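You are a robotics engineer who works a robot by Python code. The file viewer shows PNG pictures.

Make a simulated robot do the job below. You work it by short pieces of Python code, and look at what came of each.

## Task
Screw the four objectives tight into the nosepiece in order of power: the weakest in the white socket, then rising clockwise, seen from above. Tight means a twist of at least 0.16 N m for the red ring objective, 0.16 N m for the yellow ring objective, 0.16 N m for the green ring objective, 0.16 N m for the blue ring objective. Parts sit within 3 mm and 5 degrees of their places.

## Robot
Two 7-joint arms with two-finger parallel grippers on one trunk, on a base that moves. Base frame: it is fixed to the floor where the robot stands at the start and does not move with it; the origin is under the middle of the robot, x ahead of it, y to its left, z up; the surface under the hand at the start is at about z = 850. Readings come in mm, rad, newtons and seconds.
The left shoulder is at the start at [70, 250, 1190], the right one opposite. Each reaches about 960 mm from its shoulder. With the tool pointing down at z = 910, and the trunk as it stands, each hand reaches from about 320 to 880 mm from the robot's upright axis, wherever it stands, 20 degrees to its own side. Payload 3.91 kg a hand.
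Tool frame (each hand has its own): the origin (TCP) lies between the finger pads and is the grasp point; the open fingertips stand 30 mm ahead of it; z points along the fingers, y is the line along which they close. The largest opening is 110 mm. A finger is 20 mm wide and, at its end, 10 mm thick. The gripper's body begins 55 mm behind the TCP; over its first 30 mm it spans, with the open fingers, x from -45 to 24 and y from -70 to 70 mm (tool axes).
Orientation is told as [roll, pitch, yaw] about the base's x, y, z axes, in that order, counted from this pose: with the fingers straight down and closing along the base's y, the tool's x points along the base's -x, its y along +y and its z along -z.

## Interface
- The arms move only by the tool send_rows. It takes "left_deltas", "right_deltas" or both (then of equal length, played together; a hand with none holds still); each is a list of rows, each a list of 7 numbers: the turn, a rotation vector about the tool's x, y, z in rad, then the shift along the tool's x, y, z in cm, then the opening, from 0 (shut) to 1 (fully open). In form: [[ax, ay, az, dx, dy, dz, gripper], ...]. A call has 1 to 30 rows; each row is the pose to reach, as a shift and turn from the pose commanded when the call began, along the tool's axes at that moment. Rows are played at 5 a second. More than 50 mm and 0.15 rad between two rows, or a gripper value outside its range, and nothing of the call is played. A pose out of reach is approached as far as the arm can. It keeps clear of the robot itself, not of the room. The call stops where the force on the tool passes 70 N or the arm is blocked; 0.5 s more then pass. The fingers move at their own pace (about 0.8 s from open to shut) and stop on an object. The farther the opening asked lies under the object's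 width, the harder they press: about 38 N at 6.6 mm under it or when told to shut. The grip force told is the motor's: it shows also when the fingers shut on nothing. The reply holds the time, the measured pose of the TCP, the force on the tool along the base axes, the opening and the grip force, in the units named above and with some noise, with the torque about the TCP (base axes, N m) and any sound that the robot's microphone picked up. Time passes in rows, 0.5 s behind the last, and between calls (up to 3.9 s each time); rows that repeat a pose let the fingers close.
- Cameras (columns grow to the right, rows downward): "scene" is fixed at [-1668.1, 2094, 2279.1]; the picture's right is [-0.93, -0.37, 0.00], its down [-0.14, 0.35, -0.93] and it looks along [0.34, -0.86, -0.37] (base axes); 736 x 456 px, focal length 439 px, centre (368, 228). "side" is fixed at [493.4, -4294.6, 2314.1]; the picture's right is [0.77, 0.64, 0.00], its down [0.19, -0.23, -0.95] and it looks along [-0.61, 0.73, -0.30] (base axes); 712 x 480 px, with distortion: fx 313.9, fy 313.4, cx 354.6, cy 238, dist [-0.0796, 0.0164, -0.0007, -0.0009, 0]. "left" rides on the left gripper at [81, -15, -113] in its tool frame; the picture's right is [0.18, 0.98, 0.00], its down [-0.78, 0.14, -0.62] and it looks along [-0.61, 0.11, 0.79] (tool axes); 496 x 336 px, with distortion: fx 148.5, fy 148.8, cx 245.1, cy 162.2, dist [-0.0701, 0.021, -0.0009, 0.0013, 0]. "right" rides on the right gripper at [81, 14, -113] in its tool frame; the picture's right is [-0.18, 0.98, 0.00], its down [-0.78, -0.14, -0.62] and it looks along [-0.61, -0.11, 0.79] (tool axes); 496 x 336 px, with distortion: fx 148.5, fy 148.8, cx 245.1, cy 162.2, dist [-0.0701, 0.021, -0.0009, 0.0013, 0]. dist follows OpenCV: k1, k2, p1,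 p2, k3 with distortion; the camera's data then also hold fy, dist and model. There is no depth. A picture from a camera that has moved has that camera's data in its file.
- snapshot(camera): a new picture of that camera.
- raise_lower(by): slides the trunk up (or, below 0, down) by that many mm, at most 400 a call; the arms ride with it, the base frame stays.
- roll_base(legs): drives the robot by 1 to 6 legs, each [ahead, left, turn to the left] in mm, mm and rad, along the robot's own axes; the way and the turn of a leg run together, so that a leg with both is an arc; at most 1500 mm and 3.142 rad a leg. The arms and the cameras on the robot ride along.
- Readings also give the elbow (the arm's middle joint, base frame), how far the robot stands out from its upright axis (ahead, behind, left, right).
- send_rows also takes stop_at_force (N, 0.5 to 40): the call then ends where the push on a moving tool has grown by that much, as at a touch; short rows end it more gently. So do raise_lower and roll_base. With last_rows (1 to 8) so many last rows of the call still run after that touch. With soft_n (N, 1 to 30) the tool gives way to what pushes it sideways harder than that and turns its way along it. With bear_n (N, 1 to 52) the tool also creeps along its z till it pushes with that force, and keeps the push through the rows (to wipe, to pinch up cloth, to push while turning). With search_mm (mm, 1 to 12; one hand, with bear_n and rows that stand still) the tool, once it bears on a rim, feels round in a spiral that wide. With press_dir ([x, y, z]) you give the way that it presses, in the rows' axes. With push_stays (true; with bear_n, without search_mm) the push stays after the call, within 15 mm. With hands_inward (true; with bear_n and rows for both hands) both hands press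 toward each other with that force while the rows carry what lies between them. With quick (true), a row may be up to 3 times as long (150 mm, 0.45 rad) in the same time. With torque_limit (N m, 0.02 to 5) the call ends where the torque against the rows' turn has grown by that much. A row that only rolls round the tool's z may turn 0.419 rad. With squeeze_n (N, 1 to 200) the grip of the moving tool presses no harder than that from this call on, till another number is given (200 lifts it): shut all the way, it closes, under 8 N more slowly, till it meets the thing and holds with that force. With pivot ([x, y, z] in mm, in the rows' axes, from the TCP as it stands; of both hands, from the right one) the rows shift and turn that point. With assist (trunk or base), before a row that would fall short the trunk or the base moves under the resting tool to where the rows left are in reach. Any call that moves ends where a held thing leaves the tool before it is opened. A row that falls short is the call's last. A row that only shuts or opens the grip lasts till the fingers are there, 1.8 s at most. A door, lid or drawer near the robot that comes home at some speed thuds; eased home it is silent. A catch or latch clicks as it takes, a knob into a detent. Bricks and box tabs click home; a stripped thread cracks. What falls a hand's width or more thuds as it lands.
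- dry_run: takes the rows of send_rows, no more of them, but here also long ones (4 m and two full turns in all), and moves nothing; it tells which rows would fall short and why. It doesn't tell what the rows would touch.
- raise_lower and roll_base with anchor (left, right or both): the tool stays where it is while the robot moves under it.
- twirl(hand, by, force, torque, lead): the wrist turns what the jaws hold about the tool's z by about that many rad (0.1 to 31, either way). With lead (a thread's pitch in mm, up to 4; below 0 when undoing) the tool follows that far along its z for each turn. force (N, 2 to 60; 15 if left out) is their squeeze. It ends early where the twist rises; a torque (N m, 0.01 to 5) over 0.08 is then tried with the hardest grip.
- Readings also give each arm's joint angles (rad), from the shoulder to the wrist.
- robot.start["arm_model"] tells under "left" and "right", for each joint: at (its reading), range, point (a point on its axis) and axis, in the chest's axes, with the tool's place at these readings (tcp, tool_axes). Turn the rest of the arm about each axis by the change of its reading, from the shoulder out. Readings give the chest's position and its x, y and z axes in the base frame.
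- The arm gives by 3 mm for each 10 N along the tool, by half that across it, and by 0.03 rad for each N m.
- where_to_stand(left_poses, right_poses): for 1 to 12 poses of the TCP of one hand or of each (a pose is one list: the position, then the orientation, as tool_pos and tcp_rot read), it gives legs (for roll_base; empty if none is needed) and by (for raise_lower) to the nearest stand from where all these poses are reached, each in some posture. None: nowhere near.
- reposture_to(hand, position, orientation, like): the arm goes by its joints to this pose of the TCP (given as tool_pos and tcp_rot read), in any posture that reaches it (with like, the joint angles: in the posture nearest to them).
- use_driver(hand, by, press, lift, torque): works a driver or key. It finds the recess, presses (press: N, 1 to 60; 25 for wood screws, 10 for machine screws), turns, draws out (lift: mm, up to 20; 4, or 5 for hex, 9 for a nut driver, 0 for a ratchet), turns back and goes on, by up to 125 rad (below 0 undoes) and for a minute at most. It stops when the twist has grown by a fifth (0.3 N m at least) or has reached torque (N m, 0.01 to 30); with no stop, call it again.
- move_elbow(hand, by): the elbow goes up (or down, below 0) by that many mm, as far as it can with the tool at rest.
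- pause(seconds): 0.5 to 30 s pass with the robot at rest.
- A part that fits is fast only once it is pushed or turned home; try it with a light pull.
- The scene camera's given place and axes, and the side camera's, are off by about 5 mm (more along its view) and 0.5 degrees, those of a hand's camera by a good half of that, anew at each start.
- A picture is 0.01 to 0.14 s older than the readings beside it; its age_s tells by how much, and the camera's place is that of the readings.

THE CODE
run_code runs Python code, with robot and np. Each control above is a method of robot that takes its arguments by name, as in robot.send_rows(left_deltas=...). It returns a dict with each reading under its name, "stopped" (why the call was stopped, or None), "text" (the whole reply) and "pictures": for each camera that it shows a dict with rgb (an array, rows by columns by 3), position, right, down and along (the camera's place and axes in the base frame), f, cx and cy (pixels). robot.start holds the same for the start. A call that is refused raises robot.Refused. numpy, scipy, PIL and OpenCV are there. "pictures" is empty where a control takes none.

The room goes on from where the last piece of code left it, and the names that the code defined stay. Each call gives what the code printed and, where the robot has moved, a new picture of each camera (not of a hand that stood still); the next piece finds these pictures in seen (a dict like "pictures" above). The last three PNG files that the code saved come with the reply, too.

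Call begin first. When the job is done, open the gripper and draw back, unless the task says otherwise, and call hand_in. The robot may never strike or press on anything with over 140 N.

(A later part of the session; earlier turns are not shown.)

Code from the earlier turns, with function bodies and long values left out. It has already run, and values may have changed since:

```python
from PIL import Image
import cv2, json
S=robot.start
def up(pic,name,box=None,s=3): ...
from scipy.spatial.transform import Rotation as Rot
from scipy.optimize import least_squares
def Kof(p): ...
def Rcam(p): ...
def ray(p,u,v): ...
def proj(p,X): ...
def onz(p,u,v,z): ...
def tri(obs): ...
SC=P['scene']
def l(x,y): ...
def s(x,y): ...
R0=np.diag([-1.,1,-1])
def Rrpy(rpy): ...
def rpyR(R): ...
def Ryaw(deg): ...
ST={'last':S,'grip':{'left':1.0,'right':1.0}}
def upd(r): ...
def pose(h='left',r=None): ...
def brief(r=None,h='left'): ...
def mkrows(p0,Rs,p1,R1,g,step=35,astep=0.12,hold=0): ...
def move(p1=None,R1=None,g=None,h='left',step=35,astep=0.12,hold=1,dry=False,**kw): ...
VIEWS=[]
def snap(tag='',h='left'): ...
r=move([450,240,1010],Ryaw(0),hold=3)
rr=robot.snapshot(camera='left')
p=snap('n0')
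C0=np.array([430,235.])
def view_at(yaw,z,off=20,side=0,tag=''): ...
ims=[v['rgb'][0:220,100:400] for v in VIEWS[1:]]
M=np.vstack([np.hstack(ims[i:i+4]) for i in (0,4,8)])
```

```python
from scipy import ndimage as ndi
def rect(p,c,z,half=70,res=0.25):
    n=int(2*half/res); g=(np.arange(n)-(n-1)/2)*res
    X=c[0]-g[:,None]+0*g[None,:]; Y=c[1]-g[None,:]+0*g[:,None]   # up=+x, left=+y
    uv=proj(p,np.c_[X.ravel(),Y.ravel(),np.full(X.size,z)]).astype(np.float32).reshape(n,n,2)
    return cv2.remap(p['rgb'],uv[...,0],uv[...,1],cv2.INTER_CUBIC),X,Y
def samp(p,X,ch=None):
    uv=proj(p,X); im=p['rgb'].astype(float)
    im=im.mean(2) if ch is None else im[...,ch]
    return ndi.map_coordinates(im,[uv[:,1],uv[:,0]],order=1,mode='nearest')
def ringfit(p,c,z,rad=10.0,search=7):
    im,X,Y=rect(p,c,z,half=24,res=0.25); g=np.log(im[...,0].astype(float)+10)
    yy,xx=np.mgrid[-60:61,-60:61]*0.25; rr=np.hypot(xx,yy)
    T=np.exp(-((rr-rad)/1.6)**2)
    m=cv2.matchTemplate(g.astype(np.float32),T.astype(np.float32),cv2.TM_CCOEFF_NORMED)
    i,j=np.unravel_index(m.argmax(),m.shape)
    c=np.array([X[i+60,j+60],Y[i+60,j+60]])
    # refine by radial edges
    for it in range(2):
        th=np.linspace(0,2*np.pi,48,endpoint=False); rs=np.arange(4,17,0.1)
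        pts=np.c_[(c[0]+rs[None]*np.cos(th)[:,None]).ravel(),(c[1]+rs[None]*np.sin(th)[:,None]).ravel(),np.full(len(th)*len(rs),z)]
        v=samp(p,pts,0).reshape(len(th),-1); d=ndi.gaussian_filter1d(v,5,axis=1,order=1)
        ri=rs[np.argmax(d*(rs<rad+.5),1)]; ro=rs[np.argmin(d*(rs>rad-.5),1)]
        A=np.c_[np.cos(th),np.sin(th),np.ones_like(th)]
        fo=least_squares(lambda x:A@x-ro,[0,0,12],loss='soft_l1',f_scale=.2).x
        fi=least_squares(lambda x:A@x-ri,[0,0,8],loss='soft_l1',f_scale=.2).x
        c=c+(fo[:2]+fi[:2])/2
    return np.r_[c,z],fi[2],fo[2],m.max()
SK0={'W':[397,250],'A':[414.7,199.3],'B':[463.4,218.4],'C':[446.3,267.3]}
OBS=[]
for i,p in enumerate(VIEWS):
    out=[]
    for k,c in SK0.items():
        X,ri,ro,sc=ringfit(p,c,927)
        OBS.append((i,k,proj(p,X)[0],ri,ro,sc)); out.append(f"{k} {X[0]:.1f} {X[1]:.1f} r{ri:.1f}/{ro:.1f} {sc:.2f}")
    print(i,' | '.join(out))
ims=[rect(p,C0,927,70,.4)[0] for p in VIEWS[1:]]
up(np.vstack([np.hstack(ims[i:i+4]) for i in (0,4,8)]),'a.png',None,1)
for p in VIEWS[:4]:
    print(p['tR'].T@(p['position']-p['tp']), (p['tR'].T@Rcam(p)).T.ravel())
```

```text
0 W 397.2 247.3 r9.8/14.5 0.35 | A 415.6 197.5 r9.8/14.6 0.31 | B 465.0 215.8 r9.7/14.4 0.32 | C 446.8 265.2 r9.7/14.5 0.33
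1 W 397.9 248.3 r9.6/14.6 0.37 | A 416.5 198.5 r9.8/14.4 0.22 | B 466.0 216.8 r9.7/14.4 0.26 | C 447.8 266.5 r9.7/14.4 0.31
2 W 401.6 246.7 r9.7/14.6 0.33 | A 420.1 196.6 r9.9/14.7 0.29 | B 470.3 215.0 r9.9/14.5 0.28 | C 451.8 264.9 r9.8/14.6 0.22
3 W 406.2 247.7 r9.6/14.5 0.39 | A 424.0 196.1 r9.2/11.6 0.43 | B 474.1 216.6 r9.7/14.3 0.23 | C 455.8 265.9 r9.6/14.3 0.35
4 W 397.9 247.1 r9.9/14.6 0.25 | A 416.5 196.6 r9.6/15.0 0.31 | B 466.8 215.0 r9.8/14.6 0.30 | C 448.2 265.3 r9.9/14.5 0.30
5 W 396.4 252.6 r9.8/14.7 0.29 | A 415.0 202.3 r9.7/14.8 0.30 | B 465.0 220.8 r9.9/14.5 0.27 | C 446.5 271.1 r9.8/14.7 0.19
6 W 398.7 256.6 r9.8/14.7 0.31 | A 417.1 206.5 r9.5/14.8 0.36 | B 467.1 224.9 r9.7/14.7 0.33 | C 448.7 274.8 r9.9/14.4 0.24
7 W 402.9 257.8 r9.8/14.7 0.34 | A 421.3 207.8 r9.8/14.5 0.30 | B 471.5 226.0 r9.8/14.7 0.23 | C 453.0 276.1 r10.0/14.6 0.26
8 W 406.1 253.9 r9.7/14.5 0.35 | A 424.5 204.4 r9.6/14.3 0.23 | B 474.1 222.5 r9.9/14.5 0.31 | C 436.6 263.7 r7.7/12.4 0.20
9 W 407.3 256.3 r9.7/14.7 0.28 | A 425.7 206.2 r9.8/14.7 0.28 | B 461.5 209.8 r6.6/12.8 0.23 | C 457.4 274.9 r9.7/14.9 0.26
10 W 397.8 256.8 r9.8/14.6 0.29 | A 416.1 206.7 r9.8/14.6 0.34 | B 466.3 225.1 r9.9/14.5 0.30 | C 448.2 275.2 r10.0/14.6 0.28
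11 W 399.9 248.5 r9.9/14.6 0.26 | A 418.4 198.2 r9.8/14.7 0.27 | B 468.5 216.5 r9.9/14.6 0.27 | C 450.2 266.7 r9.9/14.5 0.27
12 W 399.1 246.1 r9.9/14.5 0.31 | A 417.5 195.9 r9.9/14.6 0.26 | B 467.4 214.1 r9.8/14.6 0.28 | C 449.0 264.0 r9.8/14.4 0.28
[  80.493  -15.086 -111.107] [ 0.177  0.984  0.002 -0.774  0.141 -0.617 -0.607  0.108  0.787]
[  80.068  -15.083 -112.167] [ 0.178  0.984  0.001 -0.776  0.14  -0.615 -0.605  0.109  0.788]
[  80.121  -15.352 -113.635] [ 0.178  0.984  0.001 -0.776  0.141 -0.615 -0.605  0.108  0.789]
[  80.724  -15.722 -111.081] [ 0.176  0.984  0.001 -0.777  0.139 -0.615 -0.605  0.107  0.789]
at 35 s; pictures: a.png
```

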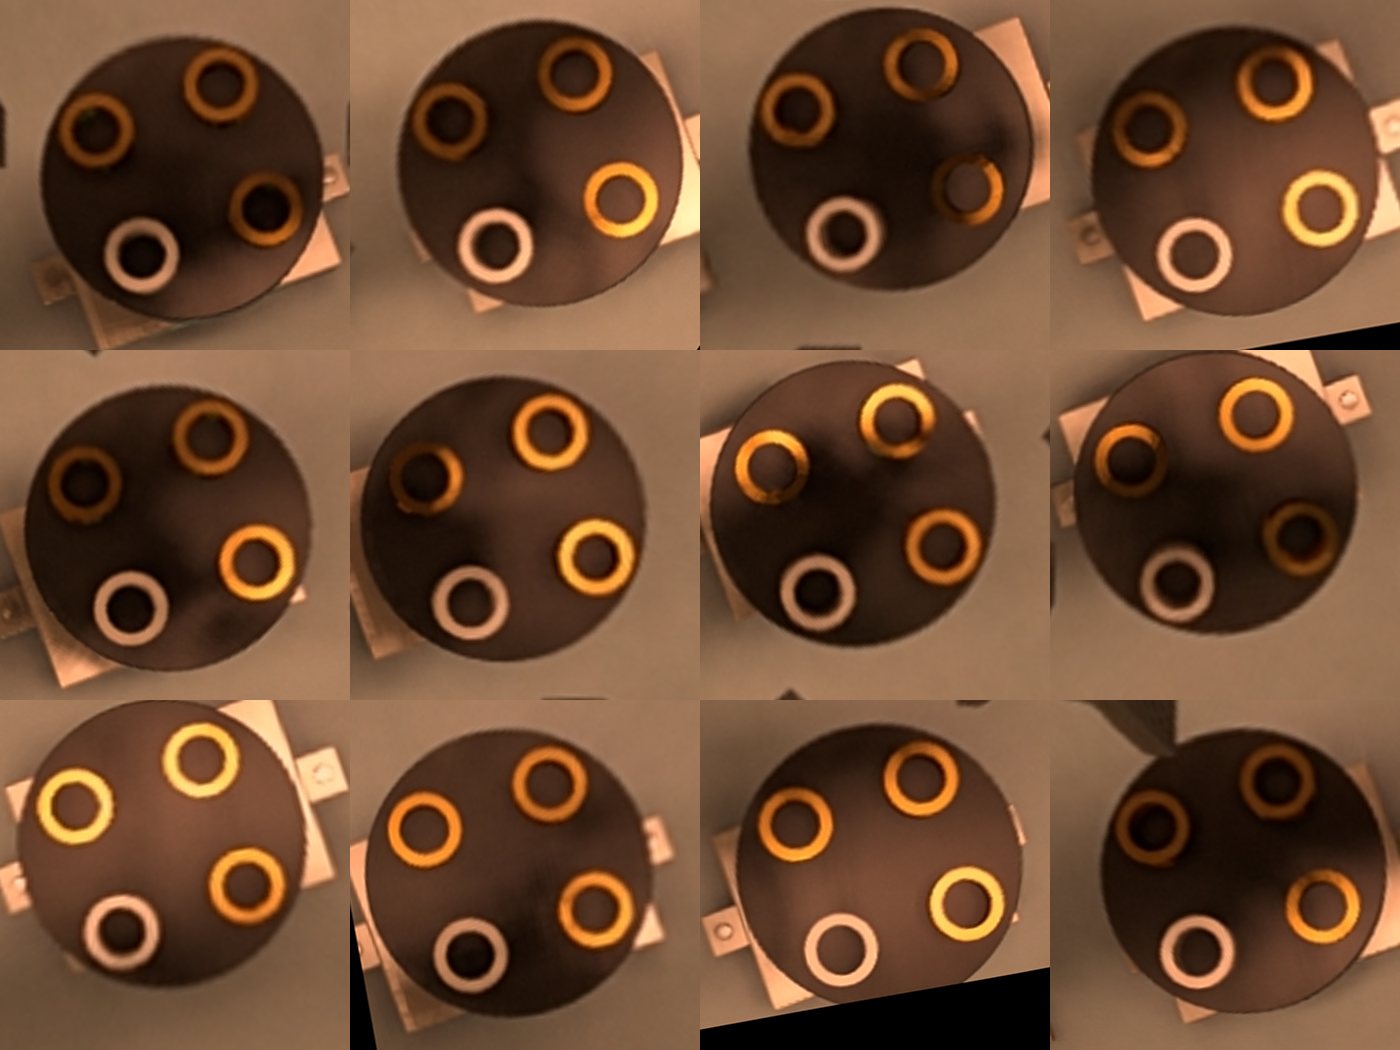

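```python
def ringfit(p,c,z,rad=12.2,half=23):
    im,X,Y=rect(p,c,z,half=half+4,res=0.25); g=np.log(im[...,0].astype(float)+10)
    yy,xx=np.mgrid[-68:69,-68:69]*0.25; rr=np.hypot(xx,yy)
    T=np.exp(-((rr-rad)/2.3)**4)
    m=cv2.matchTemplate(g.astype(np.float32),T.astype(np.float32),cv2.TM_CCOEFF_NORMED)
    i,j=np.unravel_index(m.argmax(),m.shape)
    c=np.array([X[i+68,j+68],Y[i+68,j+68]])
    for it in range(3):
        th=np.linspace(0,2*np.pi,48,endpoint=False); rs=np.arange(6,17.5,0.05)
        pts=np.c_[(c[0]+rs[None]*np.cos(th)[:,None]).ravel(),(c[1]+rs[None]*np.sin(th)[:,None]).ravel(),np.full(len(th)*len(rs),z)]
        v=samp(p,pts,0).reshape(len(th),-1); d=ndi.gaussian_filter1d(v,10,axis=1,order=1)
        ri=rs[np.argmax(d*(rs<rad+.5),1)]; ro=rs[np.argmin(d*(rs>rad-.5),1)]
        A=np.c_[np.cos(th),np.sin(th),np.ones_like(th)]
        fo=least_squares(lambda x:A@x-ro,[0,0,14],loss='soft_l1',f_scale=.2).x
        fi=least_squares(lambda x:A@x-ri,[0,0,10],loss='soft_l1',f_scale=.2).x
        c=c+(fo[:2]+fi[:2])/2
    return np.r_[c,z],fi[2],fo[2],m.max()
SK0={'W':[402,252],'A':[420,202],'B':[470,220],'C':[452,270]}
OBS=[]
for i,p in enumerate(VIEWS):
    for k,c in SK0.items():
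        X,ri,ro,sc=ringfit(p,c,927); OBS.append((i,k,proj(p,X)[0],ri,ro,sc))
print(min(o[5] for o in OBS))
CT=np.mean([p['tR'].T@(p['position']-p['tp']) for p in VIEWS],0); CR=Rot.from_matrix(np.array([p['tR'].T@Rcam(p) for p in VIEWS])).mean().as_matrix()
print(CT,np.std([p['tR'].T@(p['position']-p['tp']) for p in VIEWS],0))
def corr(p,x,mode=0):
    q=dict(p)
    if mode==0: Rc=Rcam(p); pos=np.array(p['position'],float)
    else: Rc=p['tR']@CR; pos=p['tp']+p['tR']@CT
    Rt=Rc@CR.T
    q['position']=pos+Rt@x[:3]; Rn=Rc@Rot.from_rotvec(x[3:6]).as_matrix()
    q['right'],q['down'],q['along']=Rn.T
    return q
keys=list(SK0)
def resid(x,mode):
    out=[];cs=[corr(p,x[:6],mode) for p in VIEWS]
    for i,k,uv,ri,ro,sc in OBS:
        j=keys.index(k); out+=list(proj(cs[i],x[6+3*j:9+3*j])[0]-uv)
    return np.r_[out,x[:3]/3*.4,x[3:6]/0.006*.4]
for mode in (0,1):
    x0=np.r_[np.zeros(6),np.ravel([c+[927] for c in SK0.values()])]
    f=least_squares(resid,x0,args=(mode,),loss='soft_l1',f_scale=.6,x_scale=np.r_[1,1,1,.005,.005,.005,np.ones(12)])
    print(mode,f.x[:3],np.degrees(f.x[3:6]),'rms',np.sqrt(np.mean(f.fun[:-6]**2))); print(f.x[6:].reshape(4,3))
    print(f.fun[:-6].reshape(-1,4,2).mean(1).T)
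    if mode==0: F0=f
```

```text
0.42684737
[  80.512  -14.526 -112.398] [1.069 1.446 0.868]
0 [1.947 1.837 0.846] [-1.523  0.024  0.645] rms 0.47278882842665365
[[401.943 252.58  922.988]
 [420.252 201.206 923.814]
 [471.566 219.46  924.226]
 [453.342 270.904 923.749]]
[[ 0.464 -0.028 -0.511 -0.014  0.199 -0.118  0.104  0.052 -0.844  0.057 -0.428  0.146  0.896]
 [ 0.963 -0.078  0.033 -0.525 -0.187  0.477  0.008  0.346 -1.025  0.22   0.345 -0.159 -0.36 ]]
1 [-3.524  3.726 -0.065] [ 0.017 -0.079  0.311] rms 0.46668564332967244
[[401.055 252.681 925.823]
 [419.308 202.336 926.042]
 [469.896 220.438 925.421]
 [451.683 270.907 925.402]]
[[ 0.215 -0.28  -0.402 -0.487 -0.222  0.23   1.217 -0.092  0.092  0.079 -0.011  0.546 -0.3  ]
 [ 0.412 -0.386  0.286 -0.472 -0.409  0.268 -0.364  0.457  0.558  0.582 -0.837 -0.479  0.236]]
at 35 s; pictures: none, as the robot has not moved
```

```python
import time
t=time.time()
ps=[robot.snapshot(camera='left')['pictures']['left'] for i in range(8)]
print(time.time()-t)
for p in ps: print(p['position'],p['along'],p['right'],p['age_s'],p['rgb'].mean())
print(VIEWS[-1]['position'], ST['last']['pictures'].keys(), ST['last']['pictures']['left']['position'],ST['last']['pictures']['left']['along'])
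pp,RR=pose(); print(pp+RR@np.array([81,-15,-113]))
for i in range(5):
    r=upd(robot.pause(seconds=0.5)); brief()
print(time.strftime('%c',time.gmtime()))
```

```text
9.28225302696228
[ 391.7  169.8 1102. ] [ 0.606  0.109 -0.788] [-0.176  0.984  0.001] 0.045 80.98877528161802
[ 391.7  169.8 1102. ] [ 0.606  0.109 -0.788] [-0.176  0.984  0.001] 0.045 95.6486115111367
[ 391.7  169.8 1102. ] [ 0.606  0.109 -0.788] [-0.176  0.984  0.001] 0.045 92.29979718701998
[ 391.7  169.8 1102. ] [ 0.606  0.109 -0.788] [-0.176  0.984  0.001] 0.045 89.0204593093958
[ 391.7  169.8 1102. ] [ 0.606  0.109 -0.788] [-0.176  0.984  0.001] 0.045 95.00209013376856
[ 391.7  169.8 1102. ] [ 0.606  0.109 -0.788] [-0.176  0.984  0.001] 0.045 92.40660002240143
[ 391.7  169.8 1102. ] [ 0.606  0.109 -0.788] [-0.176  0.984  0.001] 0.045 87.9558351734511
[ 391.7  169.8 1102. ] [ 0.606  0.109 -0.788] [-0.176  0.984  0.001] 0.045 88.616211437532
Traceback (most recent call last):
  File "code8", line 7, in <module>
    print(VIEWS[-1]['position'], ST['last']['pictures'].keys(), ST['last']['pictures']['left']['position'],ST['last']['pictures']['left']['along'])
                                                                ~~~~~~~~~~~~~~~~~~~~~~^^^^^^^^
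KeyError: 'left'
at 35 s; pictures: none, as the robot has not moved
```

```python
pp,RR=pose(); print(pp+RR@np.array([81,-15,-113]))
for i in range(5):
    r=upd(robot.pause(seconds=0.5)); 
    pp,RR=pose(); p=robot.snapshot(camera='left')['pictures']['left']
    print(r['clock'],pp,r['left_tcp_rot'],r['left_joint angles'],RR.T@(p['position']-pp),p['position'],p['along'].round(4).tolist())
```

```text
[ 389.385  171.755 1101.77 ]
35.2 [470.7 186.7 988.8] [0.002, 0.0, -0.001] [-0.922, 2.512, 0.759, 2.15, 1.841, -0.993, 1.225] [  78.683  -16.852 -113.234] [ 392.   169.7 1102. ] [0.6063, 0.1086, -0.7878]
35.7 [470.7 186.7 988.8] [0.002, 0.0, -0.001] [-0.922, 2.512, 0.759, 2.15, 1.841, -0.993, 1.225] [  78.683  -16.852 -113.234] [ 392.   169.7 1102. ] [0.6063, 0.1088, -0.7878]
36.2 [470.7 186.7 988.8] [0.002, 0.0, -0.001] [-0.922, 2.512, 0.759, 2.15, 1.841, -0.993, 1.225] [  78.683  -16.852 -113.234] [ 392.   169.7 1102. ] [0.6063, 0.1088, -0.7878]
36.8 [470.7 186.7 988.8] [0.002, 0.0, -0.001] [-0.922, 2.512, 0.759, 2.15, 1.841, -0.993, 1.225] [  78.683  -16.852 -113.234] [ 392.   169.7 1102. ] [0.6063, 0.1088, -0.7878]
37.3 [470.7 186.7 988.8] [0.002, 0.0, -0.001] [-0.922, 2.512, 0.759, 2.15, 1.841, -0.993, 1.225] [  78.683  -16.852 -113.234] [ 392.   169.7 1102. ] [0.6063, 0.1087, -0.7878]
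at 37 s; pictures: scene, side
```

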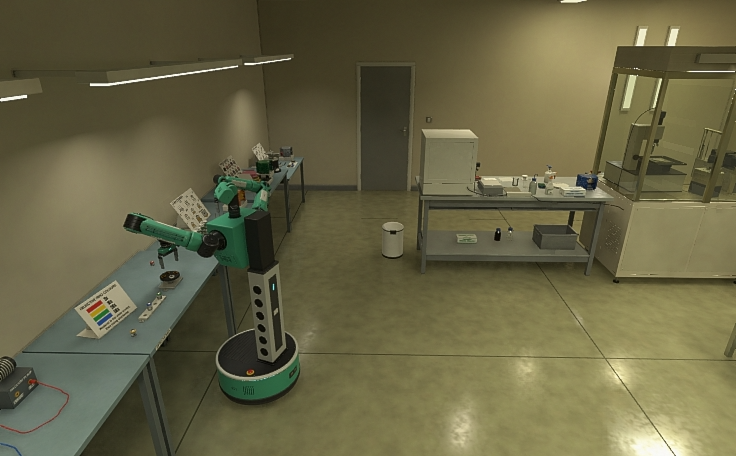

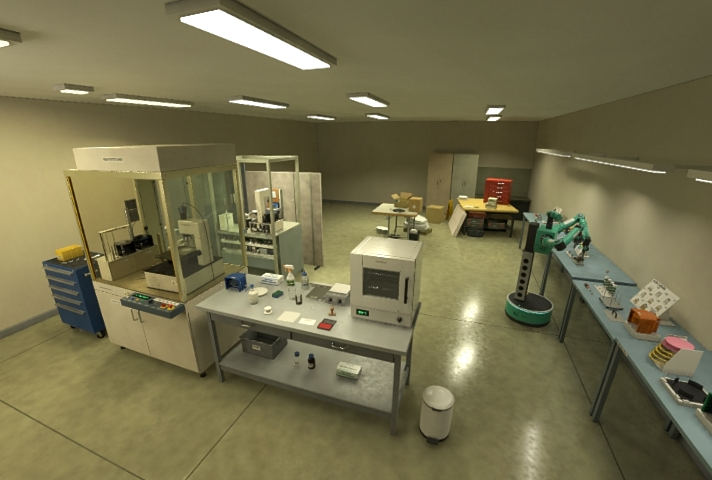

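```python
CT0=np.array([81,-15,-113.]);
def toolpose_avg(p):
    Rc=Rcam(p); Rt=Rot.from_matrix(np.array([Rc@CR.T,p['tR']])).mean().as_matrix()
    pos=0.5*(p['tp']+(p['position']-Rt@CT0))
    return pos,Rt
for p in VIEWS: p['ap'],p['aR']=toolpose_avg(p)
print(np.degrees(np.std([Rot.from_matrix(CR.T@p['tR'].T@Rcam(p)).as_rotvec() for p in VIEWS],0)))
def camfrom(p,pos,Rt,x):
    q=dict(p); q['position']=pos+Rt@(CT0+x[:3]); Rn=Rt@CR@Rot.from_rotvec(x[3:6]).as_matrix()
    q['right'],q['down'],q['along']=Rn.T; return q
NV=len(VIEWS)
def resid(x):
    out=[];d=x[18:].reshape(NV,6)
    cs=[camfrom(p,p['ap']+d[i,:3],Rot.from_rotvec(d[i,3:]).as_matrix()@p['aR'],x[:6]) for i,p in enumerate(VIEWS)]
    for i,k,uv,ri,ro,sc in OBS:
        j=keys.index(k); out+=list((proj(cs[i],x[6+3*j:9+3*j])[0]-uv)/0.08)
    return np.r_[out,x[:3]/2.5,x[3:6]/0.005,(d[:,:3]/0.6).ravel(),(d[:,3:]/0.002).ravel()]
x0=np.r_[np.zeros(6),np.ravel([c+[927] for c in SK0.values()]),np.zeros(6*NV)]
f=least_squares(resid,x0,loss='soft_l1',f_scale=2,x_scale=np.r_[1,1,1,.005,.005,.005,np.ones(12),np.tile([1,1,1,.005,.005,.005],NV)])
print(f.x[:3],np.degrees(f.x[3:6]),'rms px',.08*np.sqrt(np.mean(f.fun[:len(OBS)*2]**2))); print(f.x[6:18].reshape(4,3))
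cov=np.linalg.inv(f.jac.T@f.jac); print(np.sqrt(np.diag(cov))[:18])
print(f.x[18:].reshape(NV,6).std(0))
XC=f.x[:6].copy(); SK={k:f.x[6+3*j:9+3*j].copy() for j,k in enumerate(keys)}
def cc(p): return camfrom(p,p['ap'],p['aR'],XC)
def snap(tag='',h='left'):
    p=dict(robot.snapshot(camera=h)['pictures'][h]); p['tag']=tag
    p['tp'],p['tR']=pose(h); p['ap'],p['aR']=toolpose_avg(p); p['w']=ST['last'][h+'_grip_width']
    VIEWS.append(p); return cc(p)
def toolcam(p): return camfrom(p,np.zeros(3),np.eye(3),XC)
def overlay(p,pts_list,name,box,s=5):
    im=np.array(Image.fromarray(p['rgb']).crop(box).resize((int((box[2]-box[0])*s),int((box[3]-box[1])*s)),Image.BICUBIC))
    for pts in pts_list:
        uv=(proj(p,pts)+.5-np.array(box[:2]))*s-.5
        if len(uv)==1: cv2.circle(im,tuple(int(round(a)) for a in uv[0]),3,(0,255,255),1)
        else: cv2.polylines(im,[np.round(uv*16).astype(np.int32)],False,(0,255,255),1,cv2.LINE_AA,4)
    if name: Image.fromarray(im).save(name)
    return im
def circ(c,r,ax=(0,0,1),n=40):
    ax=np.array(ax,float);ax/=np.linalg.norm(ax);u=np.cross(ax,[0,1,0.]) if abs(ax[1])<.9 else np.cross(ax,[1,0,0.]);u/=np.linalg.norm(u);v=np.cross(ax,u)
    t=np.linspace(0,2*np.pi,n+1); return np.array(c)+r*(np.outer(np.cos(t),u)+np.outer(np.sin(t),v))
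q=toolcam(VIEWS[-1])
def fing(w,sg): return np.array([[10,sg*w/2,0],[10,sg*w/2,30],[-10,sg*w/2,30],[-10,sg*w/2,0]])
overlay(q,[fing(110,1),fing(110,-1)],'a.png',(130,100,350,220),6)
```

```text
[0.058 0.086 0.08 ]
[-1.758  3.01   0.085] [-0.547  0.104  0.266] rms px 0.036915288547918736
[[401.322 252.51  925.093]
 [419.858 201.735 925.319]
 [470.623 220.137 925.28 ]
 [452.134 270.91  925.237]]
[0.464 0.469 2.497 0.002 0.003 0.003 0.262 0.259 2.651 0.237 0.241 2.651 0.264 0.258 2.652 0.278 0.283 2.652]
[0.418 0.367 0.331 0.    0.001 0.   ]
at 37 s; pictures: a.png
```

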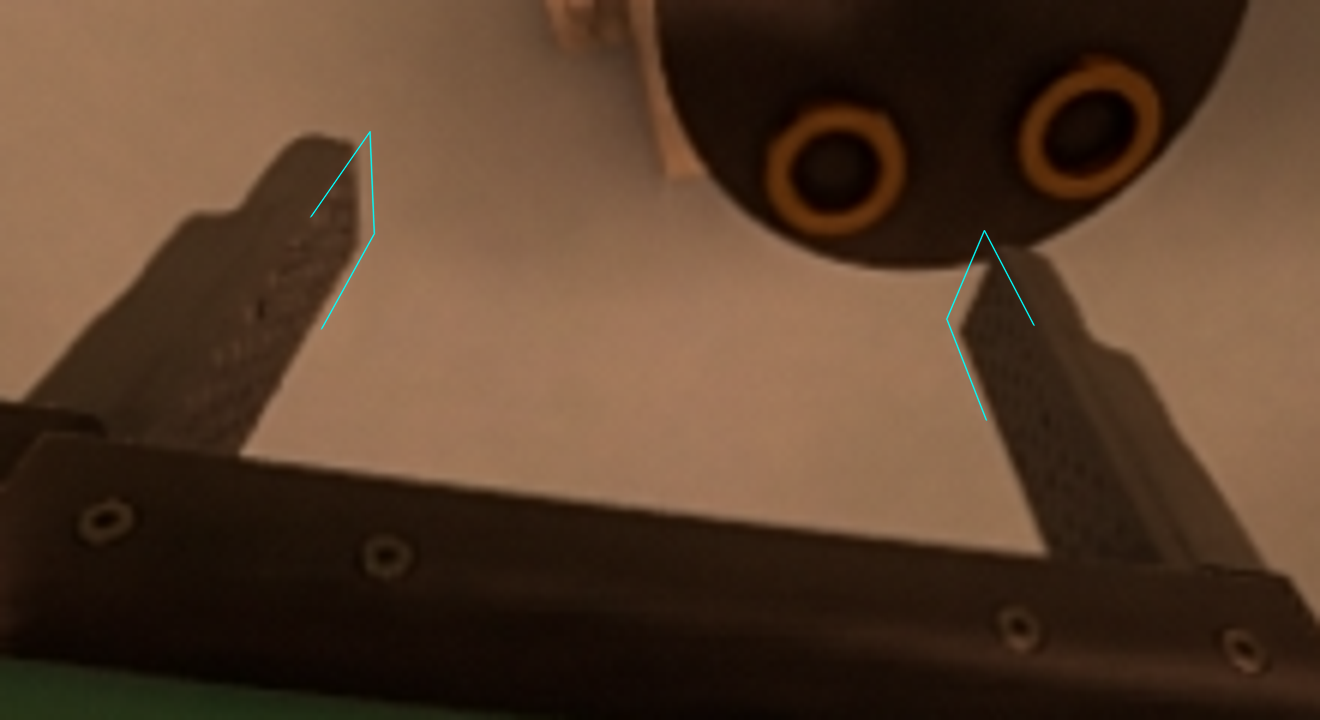

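```python
v6=cc(VIEWS[6]);v10=cc(VIEWS[10])
X,e=tri([(v6,100+(783-420)/1.4,(578-308)/1.4),(v10,100+(803-420)/1.4,(846-616)/1.4),l(172,615)]);print(X,e)
move([X[0],X[1],1000],Ryaw(0),dry=True)
move([X[0],X[1],880],Ryaw(0),dry=True)
move([250,717,880],Ryaw(0),dry=True)
```

```text
[743.819  87.    880.964] [array([-0.4,  1.7]), array([-0.4,  0.1]), array([ 1.4, -0. ])]
left hand would fall short: row 2, 3, 4, 5 (row 2: joint 1, 2 at its end (1 is at the shoulder); short by 19.0 mm and 0.0 rad; another posture of the arm reaches the last pose; with assist the robot looks for a place from which the rows are in reach)
left hand would fall short: row 2, 3, 4, 5, 6 (row 2: joint 1, 2 at its end (1 is at the shoulder); short by 21.0 mm and 0.0 rad; another posture of the arm reaches the last pose; with assist the robot looks for a place from which the rows are in reach)
every row is in reach
at 37 s; pictures: scene, side
```

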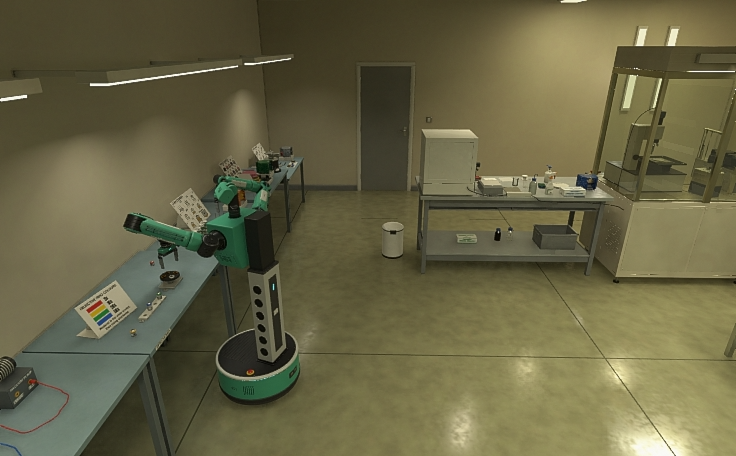

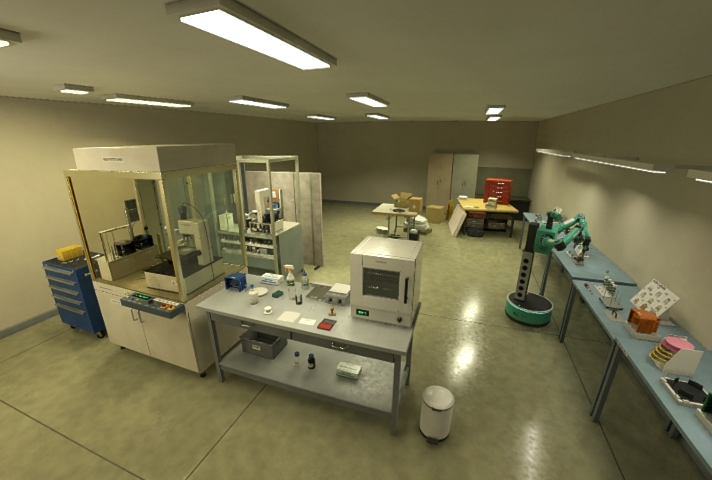

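```python
AM=S['arm_model']['left']
def fk(q,r=None,full=False):
    r=r or ST['last']; T=np.eye(4); pts=[]
    for i in range(7):
        a=np.array(AM['axis'][i]);a=a/np.linalg.norm(a);p=np.array(AM['point'][i])
        pts.append((T@np.r_[p,1])[:3])
        Rm=Rot.from_rotvec(a*(q[i]-AM['at'][i])).as_matrix();M=np.eye(4);M[:3,:3]=Rm;M[:3,3]=p-Rm@p
        T=T@M
    Cx=np.array(r['chest axes']).T;cp=np.array(r['chest position'])
    pos=cp+Cx@(T@np.r_[AM['tcp'],1])[:3]; Rr=Cx@T[:3,:3]@np.array(AM['tool_axes']).T
    if full: return pos,Rr,np.array([cp+Cx@p for p in pts])
    return pos,Rr
print(fk(ST['last']['left_joint angles'],full=True),pose())
lo,hi=np.array(AM['range']).T
def ik(p,R,q0,w=0.5):
    def f(q):
        a,b=fk(q); return np.r_[a-p,300*Rot.from_matrix(b@R.T).as_rotvec(),w*(q-q0)]
    s=least_squares(f,np.clip(q0,lo+.06,hi-.06),bounds=(lo+.05,hi-.05)); return s.x,np.linalg.norm(s.fun[:6])
for q0 in ([1.5,.6,1.0,1.9,1.0,1.3,1.3],[1.5,.6,1.0,1.9,1.0,-1.3,1.3],[1.5,.6,-1.0,1.9,1.0,1.3,0],[1.5,.6,-1.0,1.9,-1.0,-1.3,0],[0.8,.3,0,1.9,0,-1,0]):
    print(q0)
    for p in ([744,87,890],[435,235,980],[250,717,890],[330,470,920]):
        q,e=ik(np.array(p),Ryaw(0),np.array(q0)); print('  ',p,q,round(e,1),fk(q,full=True)[2][3])
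```

```text
(array([467.761, 184.86 , 990.589]), array([[-1.   ,  0.001,  0.002],
       [ 0.001,  1.   ,  0.003],
       [-0.002,  0.003, -1.   ]]), array([[  70.103,  171.9  , 1189.473],
       [  70.151,  247.5  , 1189.689],
       [ 147.425,  318.075, 1248.409],
       [ 343.018,  471.469, 1378.849],
       [ 395.809,  382.142, 1318.411],
       [ 467.324,  184.228, 1180.591],
       [ 467.504,  184.413, 1125.59 ]])) (array([470.7, 186.7, 988.8]), array([[-1.   ,  0.001,  0.   ],
       [ 0.001,  1.   ,  0.002],
       [ 0.   ,  0.002, -1.   ]]))
[1.5, 0.6, 1.0, 1.9, 1.0, 1.3, 1.3]
   [744, 87, 890] [ 1.673 -0.351  2.516  0.673  0.833  1.22   2.952] 62.3 [ 449.267  120.642 1211.894]
   [435, 235, 980] [ 2.328 -0.351  2.516  2.217  1.254  0.911  1.759] 106.7 [ 357.026  120.122 1438.249]
   [250, 717, 890] [1.575 0.38  1.864 1.785 1.63  1.284 0.968] 0.0 [ 434.484  413.523 1185.622]
   [330, 470, 920] [ 1.568 -0.351  1.83   2.302  1.749  1.382  1.174] 0.0 [ 452.201  127.89  1182.851]
[1.5, 0.6, 1.0, 1.9, 1.0, -1.3, 1.3]
   [744, 87, 890] [ 1.007 -0.002 -0.537  0.96   0.469 -1.863  0.455] 0.0 [417.282 236.846 990.381]
   [435, 235, 980] [ 0.898  0.879 -0.841  2.26   1.351 -1.957  1.183] 0.0 [ 286.871  546.443 1034.68 ]
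   [250, 717, 890] [-0.513  0.795  0.991  1.785  0.948 -1.957 -0.47 ] 0.0 [-52.051 545.323 951.434]
   [330, 470, 920] [-0.389  0.958  0.5    2.302  1.154 -1.957  0.378] 0.0 [  1.984 580.653 978.126]
[1.5, 0.6, -1.0, 1.9, 1.0, 1.3, 0]
   [744, 87, 890] [ 1.69   0.136 -2.221  0.96  -1.072  1.142 -2.468] 0.0 [ 467.13   285.684 1225.23 ]
   [435, 235, 980] [ 1.549  1.021 -1.606  2.26  -1.614  1.534 -1.902] 0.0 [ 296.063  578.095 1184.72 ]
   [250, 717, 890] [1.288 0.319 1.717 1.785 1.843 1.578 1.018] 0.0 [ 427.96   392.024 1082.86 ]
   [330, 470, 920] [ 1.008  1.764 -1.338  2.302 -1.71   1.262 -2.569] 0.0 [  23.837  643.729 1225.33 ]
[1.5, 0.6, -1.0, 1.9, -1.0, -1.3, 0]
   [744, 87, 890] [ 0.94  -0.196 -0.126  0.96  -0.011 -1.914  0.228] 0.0 [398.199 167.624 974.412]
   [435, 235, 980] [ 0.088 -0.351  0.059  2.335 -0.509 -1.957 -0.399] 149.6 [122.845 111.78  816.615]
   [250, 717, 890] [-0.513  0.795  0.991  1.785  0.948 -1.957 -0.47 ] 0.0 [-52.048 545.32  951.43 ]
   [330, 470, 920] [-0.389  0.958  0.5    2.302  1.154 -1.957  0.378] 0.0 [  1.985 580.65  978.122]
[0.8, 0.3, 0, 1.9, 0, -1, 0]
   [744, 87, 890] [ 0.94  -0.198 -0.121  0.96  -0.016 -1.914  0.226] 0.0 [398.015 166.848 974.421]
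   [435, 235, 980] [ 0.898  0.879 -0.841  2.26   1.351 -1.957  1.183] 0.0 [ 286.87   546.442 1034.678]
   [250, 717, 890] [-0.513  0.795  0.991  1.785  0.948 -1.957 -0.47 ] 0.0 [-52.05  545.321 951.432]
   [330, 470, 920] [-0.389  0.958  0.5    2.302  1.154 -1.957  0.378] 0.0 [  1.983 580.65  978.123]
at 37 s; pictures: none, as the robot has not moved
```

```python
move([500,260,1200],Ryaw(0)); brief()
q,e=ik(np.array([520,260,1200]),Ryaw(0),np.array([1.7,.9,-1.8,2.1,1.6,-1.5,1.1]));print(q,e,fk(q,full=True)[2])
r=upd(robot.reposture_to(hand='left',position=[520,260,1200],orientation=[0,0,0],like=[float(a) for a in q])); print(r['text'])
move([744,87,890],Ryaw(0),dry=True)
```

```text
t 39.3 pos [499.8, 259.3, 1199.6] rpy [ 0.    0.   -0.06] F [-0.5, 0.2, 0.7] T [0.0, 0.02, 0.0] w 110.0 gf 0.1 stop None
   q [-0.597, 2.334, 0.874, 1.934, 2.178, -1.459, 0.857] elbow [243.1, 528.9, 1419.9]
[ 2.004  0.907 -1.59   1.861  1.926 -1.797  0.993] 0.0006182001830736718 [[  70.003  172.2   1189.621]
 [  69.947  247.8   1189.742]
 [ 137.104  342.214 1220.987]
 [ 308.101  550.289 1300.14 ]
 [ 386.056  465.237 1333.428]
 [ 520.014  259.973 1390.004]
 [ 520.061  259.992 1335.002]]
clock: 45.6
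left_tool_pos: [521.3, 260.2, 1199.5]
left_tcp_rot: [0.0, 0.002, 0.002]
left_wrist_force: [-0.2, 1.0, -0.9]
left_ft_torque: [-0.03, 0.02, -0.02]
left_grip_width: 110.0
left_gripper_force: 0.0
left_joint angles: [1.963, 0.906, -1.529, 1.868, 1.915, -1.829, 1.014]
left_elbow: [311.3, 553.4, 1289.7]
right_tool_pos: [378.2, -282.6, 1225.6]
right_tcp_rot: [0.0, 0.001, 0.002]
right_wrist_force: [-0.1, 0.1, 0.3]
right_ft_torque: [0.0, -0.03, -0.01]
right_grip_width: 110.1
right_gripper_force: 0.0
right_joint angles: [1.97, 1.108, -1.288, 2.215, -1.012, 1.948, -1.899]
right_elbow: [247.9, -598.5, 1270.9]
trunk travel left (down, up): [-625.0, 315.0]
robot x, y, heading: [-0.8, -1.0, -0.001]
stands out: [575.0, 290.0, 626.0, 675.0]
chest position: [3.6, -0.4, 1189.9]
chest axes: [[1.0, 0.0, -0.0032], [0.0, 1.0, 0.0002], [0.0032, -0.0002, 1.0]]
every row is in reach
at 46 s; pictures: scene, left, side
```

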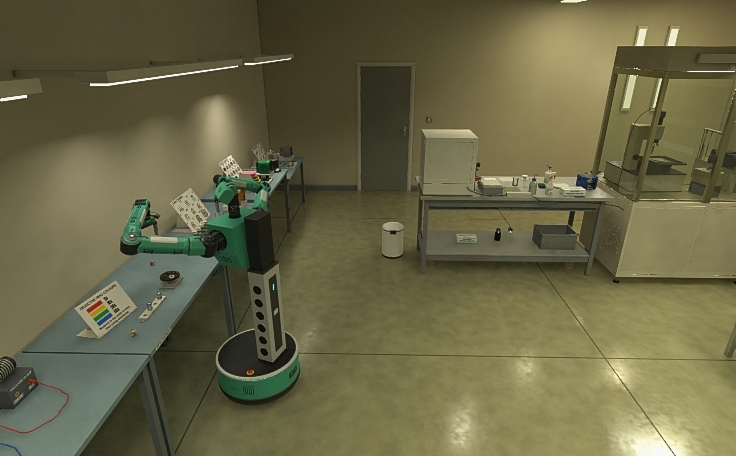

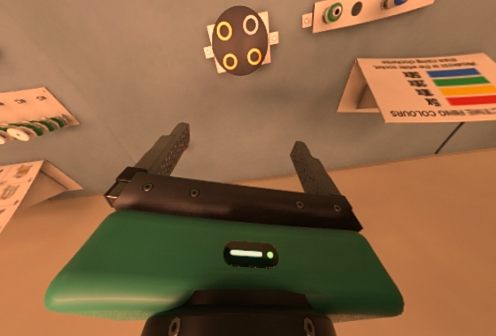

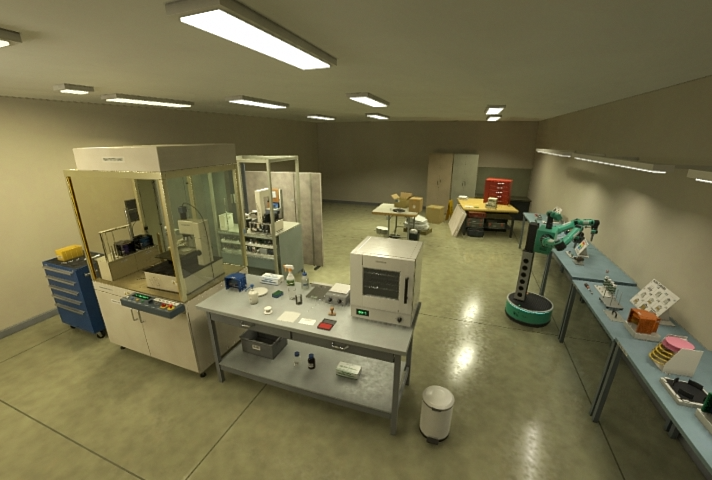

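```python
move([730,95,1060],Ryaw(0)); brief()
move([744,87,945],Ryaw(0),hold=3); brief()
RV=[snap('red')]
def crop_at(p,X,half=30,s=8):
    u,v=proj(p,X)[0]; u=int(u);v=int(v); return (u-half,v-half,u+half,v+half)
print(proj(RV[0],[744,87,870]))
up(RV[0],'a.png',crop_at(RV[0],[744,87,870],40),10)
```

```text
t 48.1 pos [727.4, 93.6, 1059.4] rpy [0.   0.11 0.11] F [0.0, -0.7, -0.1] T [-0.04, 0.01, 0.03] w 110.0 gf 0.0 stop None
   q [1.705, 0.3, -1.639, 1.115, 1.698, -1.602, 0.813] elbow [453.3, 349.2, 1241.3]
t 49.7 pos [745.2, 87.4, 946.4] rpy [ 0.23 -0.17 -0.46] F [0.2, -0.6, -0.9] T [-0.01, -0.01, 0.04] w 110.0 gf 0.2 stop None
   q [1.566, 0.248, -1.7, 1.019, 1.63, -1.456, 0.761] elbow [465.2, 330.7, 1180.4]
[[242.893 118.629]]
at 50 s; pictures: scene, left, side, a.png
```

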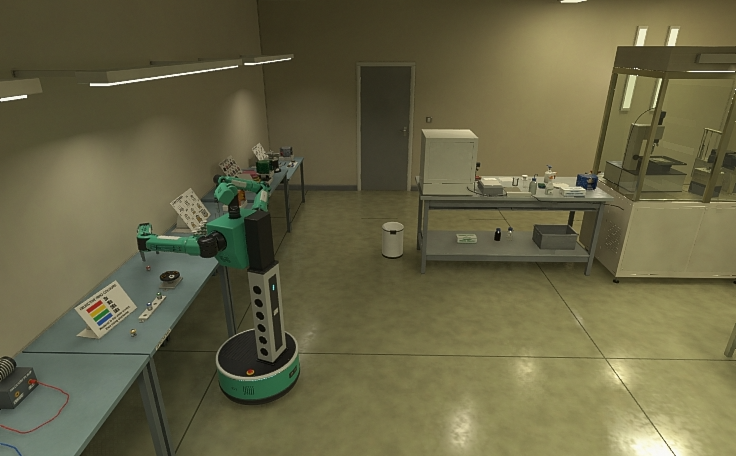

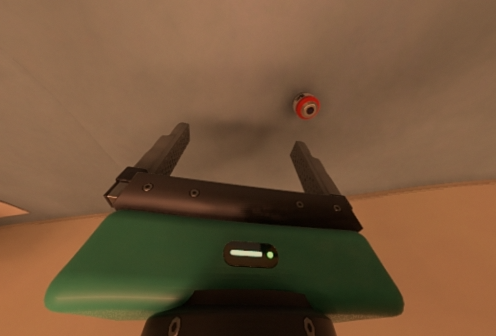

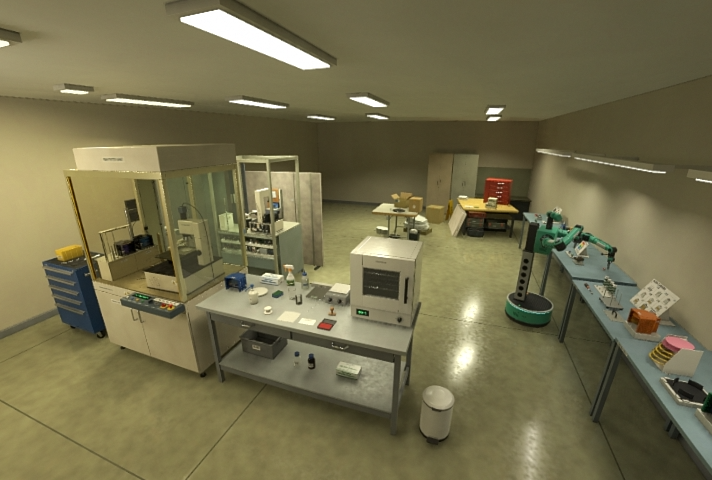

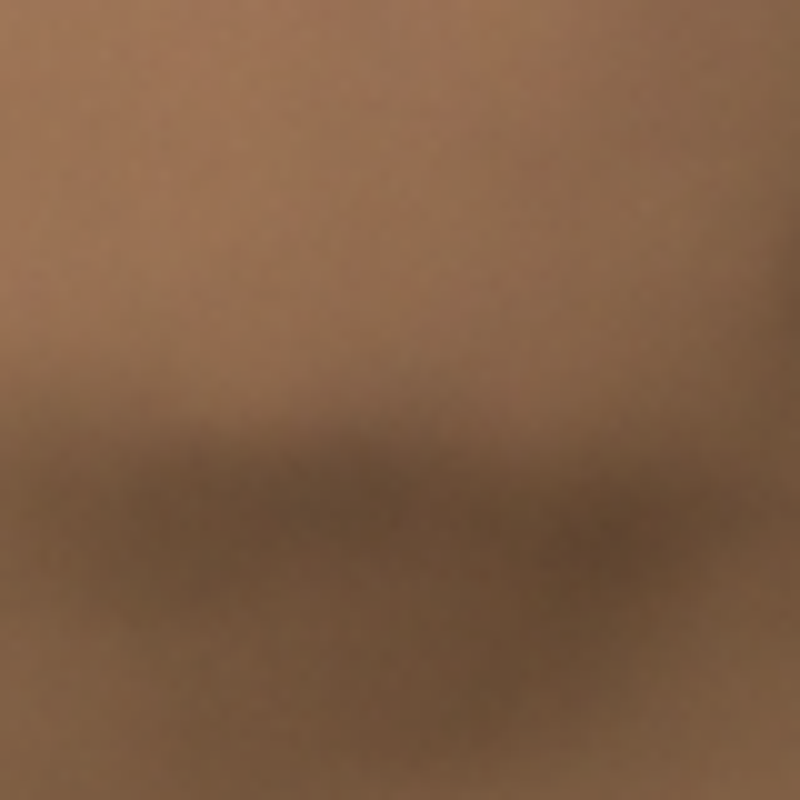

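```python
sc=robot.snapshot(camera='scene')['pictures']['scene']
a=Image.fromarray(SC['rgb']).crop((110,235,200,345)).resize((630,770),Image.BICUBIC);b=Image.fromarray(sc['rgb']).crop((110,235,200,345)).resize((630,770),Image.BICUBIC)
Image.fromarray(np.hstack([np.array(a),np.array(b)])).save('a.png')
print(onz(RV[0],310,110,885))
up(RV[0],'b.png',(277,76,337,136),12)
print(ST['last']['text'])
```

```text
[713.455 163.242 885.   ]
clock: 49.7
left_tool_pos: [745.2, 87.4, 946.4]
left_tcp_rot: [0.004, -0.003, -0.008]
left_wrist_force: [0.2, -0.6, -0.9]
left_mean force: [0.27, 0.2, -0.13]
left_ft_torque: [-0.01, -0.01, 0.04]
left_grip_width: 110.0
left_gripper_force: 0.2
left_joint angles: [1.566, 0.248, -1.7, 1.019, 1.63, -1.456, 0.761]
left_elbow: [465.2, 330.7, 1180.4]
right_tool_pos: [377.3, -283.5, 1225.5]
right_tcp_rot: [0.0, 0.001, 0.002]
right_wrist_force: [-1.3, 0.1, -0.7]
right_mean force: [0.14, 0.31, -0.08]
right_ft_torque: [-0.04, 0.0, -0.01]
right_grip_width: 110.1
right_gripper_force: 0.1
right_joint angles: [1.983, 1.105, -1.288, 2.21, -1.002, 1.955, -1.897]
right_elbow: [247.2, -601.2, 1268.5]
left joints allow a turn about the tool's z of: [3.665, -2.269]
trunk travel left (down, up): [-625.0, 315.0]
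robot x, y, heading: [-0.8, -1.0, -0.001]
stands out: [801.0, 290.0, 407.0, 676.0]
chest position: [5.3, -1.6, 1185.2]
chest axes: [[1.0, 0.0, -0.0041], [0.0, 1.0, 0.0011], [0.0041, -0.0011, 1.0]]
at 50 s; pictures: a.png, b.png
```

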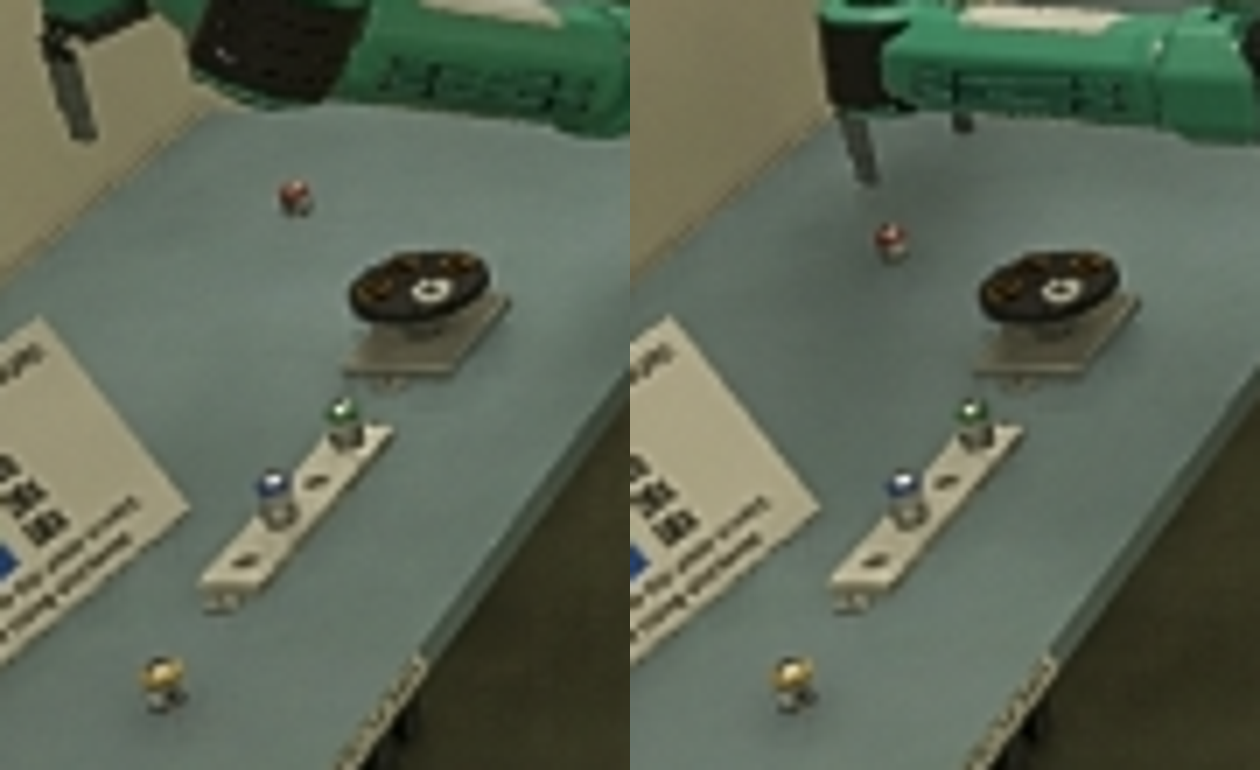

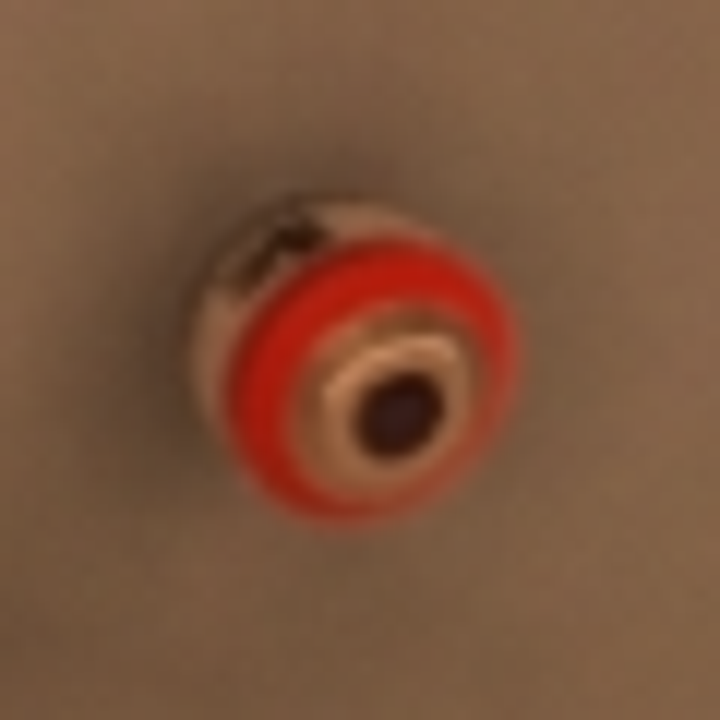

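```python
RC=np.array([713,163.])
RV=[]
def view_obj(c,yaw,z,off=0,side=0,tag=''):
    a=np.radians(yaw); p=np.array(c[:2])+off*np.array([np.cos(a),np.sin(a)])+side*np.array([-np.sin(a),np.cos(a)])
    r=move([p[0],p[1],z],Ryaw(yaw),hold=3); brief()
    return snap(tag)
for yaw,z,off in [(0,935,0),(70,935,0),(-70,935,0),(-140,935,0),(0,935,-60),(0,935,40)]:
    RV.append(view_obj(RC,yaw,z,off,0,'red'))
def montage(vs,X,name='a.png',half=25,s=9,cols=3,pts=[]):
    ims=[overlay(p,pts,None,crop_at(p,X,half),s) for p in vs]
    while len(ims)%cols: ims.append(ims[0]*0)
    Image.fromarray(np.vstack([np.hstack(ims[i:i+cols]) for i in range(0,len(ims),cols)])).save(name)
montage(RV,[713,163,872])
```

```text
t 51.0 pos [710.9, 163.0, 933.1] rpy [-0.17 -0.11  0.17] F [-0.1, -0.1, -0.8] T [-0.04, -0.01, -0.01] w 110.0 gf 0.1 stop None
   q [1.546, 0.468, -1.703, 1.265, 1.59, -1.419, 0.799] elbow [433.7, 414.2, 1179.2]
t 53.9 pos [714.5, 162.2, 938.0] rpy [ 0.17  0.06 70.02] F [-0.4, 1.2, -0.2] T [0.0, -0.01, -0.07] w 110.0 gf 0.0 stop None
   q [1.552, 0.457, -1.703, 1.243, 1.599, -1.429, 2.007] elbow [438.6, 407.3, 1178.6]
t 58.8 pos [713.2, 164.0, 933.4] rpy [  0.17  -0.23 -69.84] F [1.3, 0.0, 0.1] T [0.0, -0.03, -0.03] w 110.0 gf 0.1 stop None
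   q [1.538, 0.466, -1.686, 1.255, 1.58, -1.431, -0.429] elbow [438.3, 411.4, 1174.7]
t 61.7 pos [713.6, 162.7, 934.3] rpy [  -0.11   -0.4  -139.92] F [0.0, -0.2, -0.7] T [-0.02, 0.0, 0.01] w 110.0 gf 0.1 stop None
   q [1.529, 0.461, -1.669, 1.248, 1.576, -1.447, -1.653] elbow [436.7, 410.1, 1175.5]
t 66.6 pos [652.5, 162.2, 935.3] rpy [ 0.34 -0.11 -0.06] F [-1.3, 1.1, -0.2] T [0.01, 0.0, 0.01] w 110.0 gf 0.1 stop None
   q [1.559, 0.565, -1.712, 1.51, 1.562, -1.426, 0.946] elbow [417.0, 447.0, 1183.0]
t 67.9 pos [753.4, 163.0, 935.7] rpy [-0.17 -0.11 -0.17] F [-0.7, 0.2, 0.2] T [-0.01, 0.03, 0.0] w 110.0 gf 0.2 stop None
   q [1.531, 0.374, -1.679, 1.045, 1.599, -1.44, 0.672] elbow [446.6, 375.5, 1173.8]
at 68 s; pictures: scene, left, side, a.png
```

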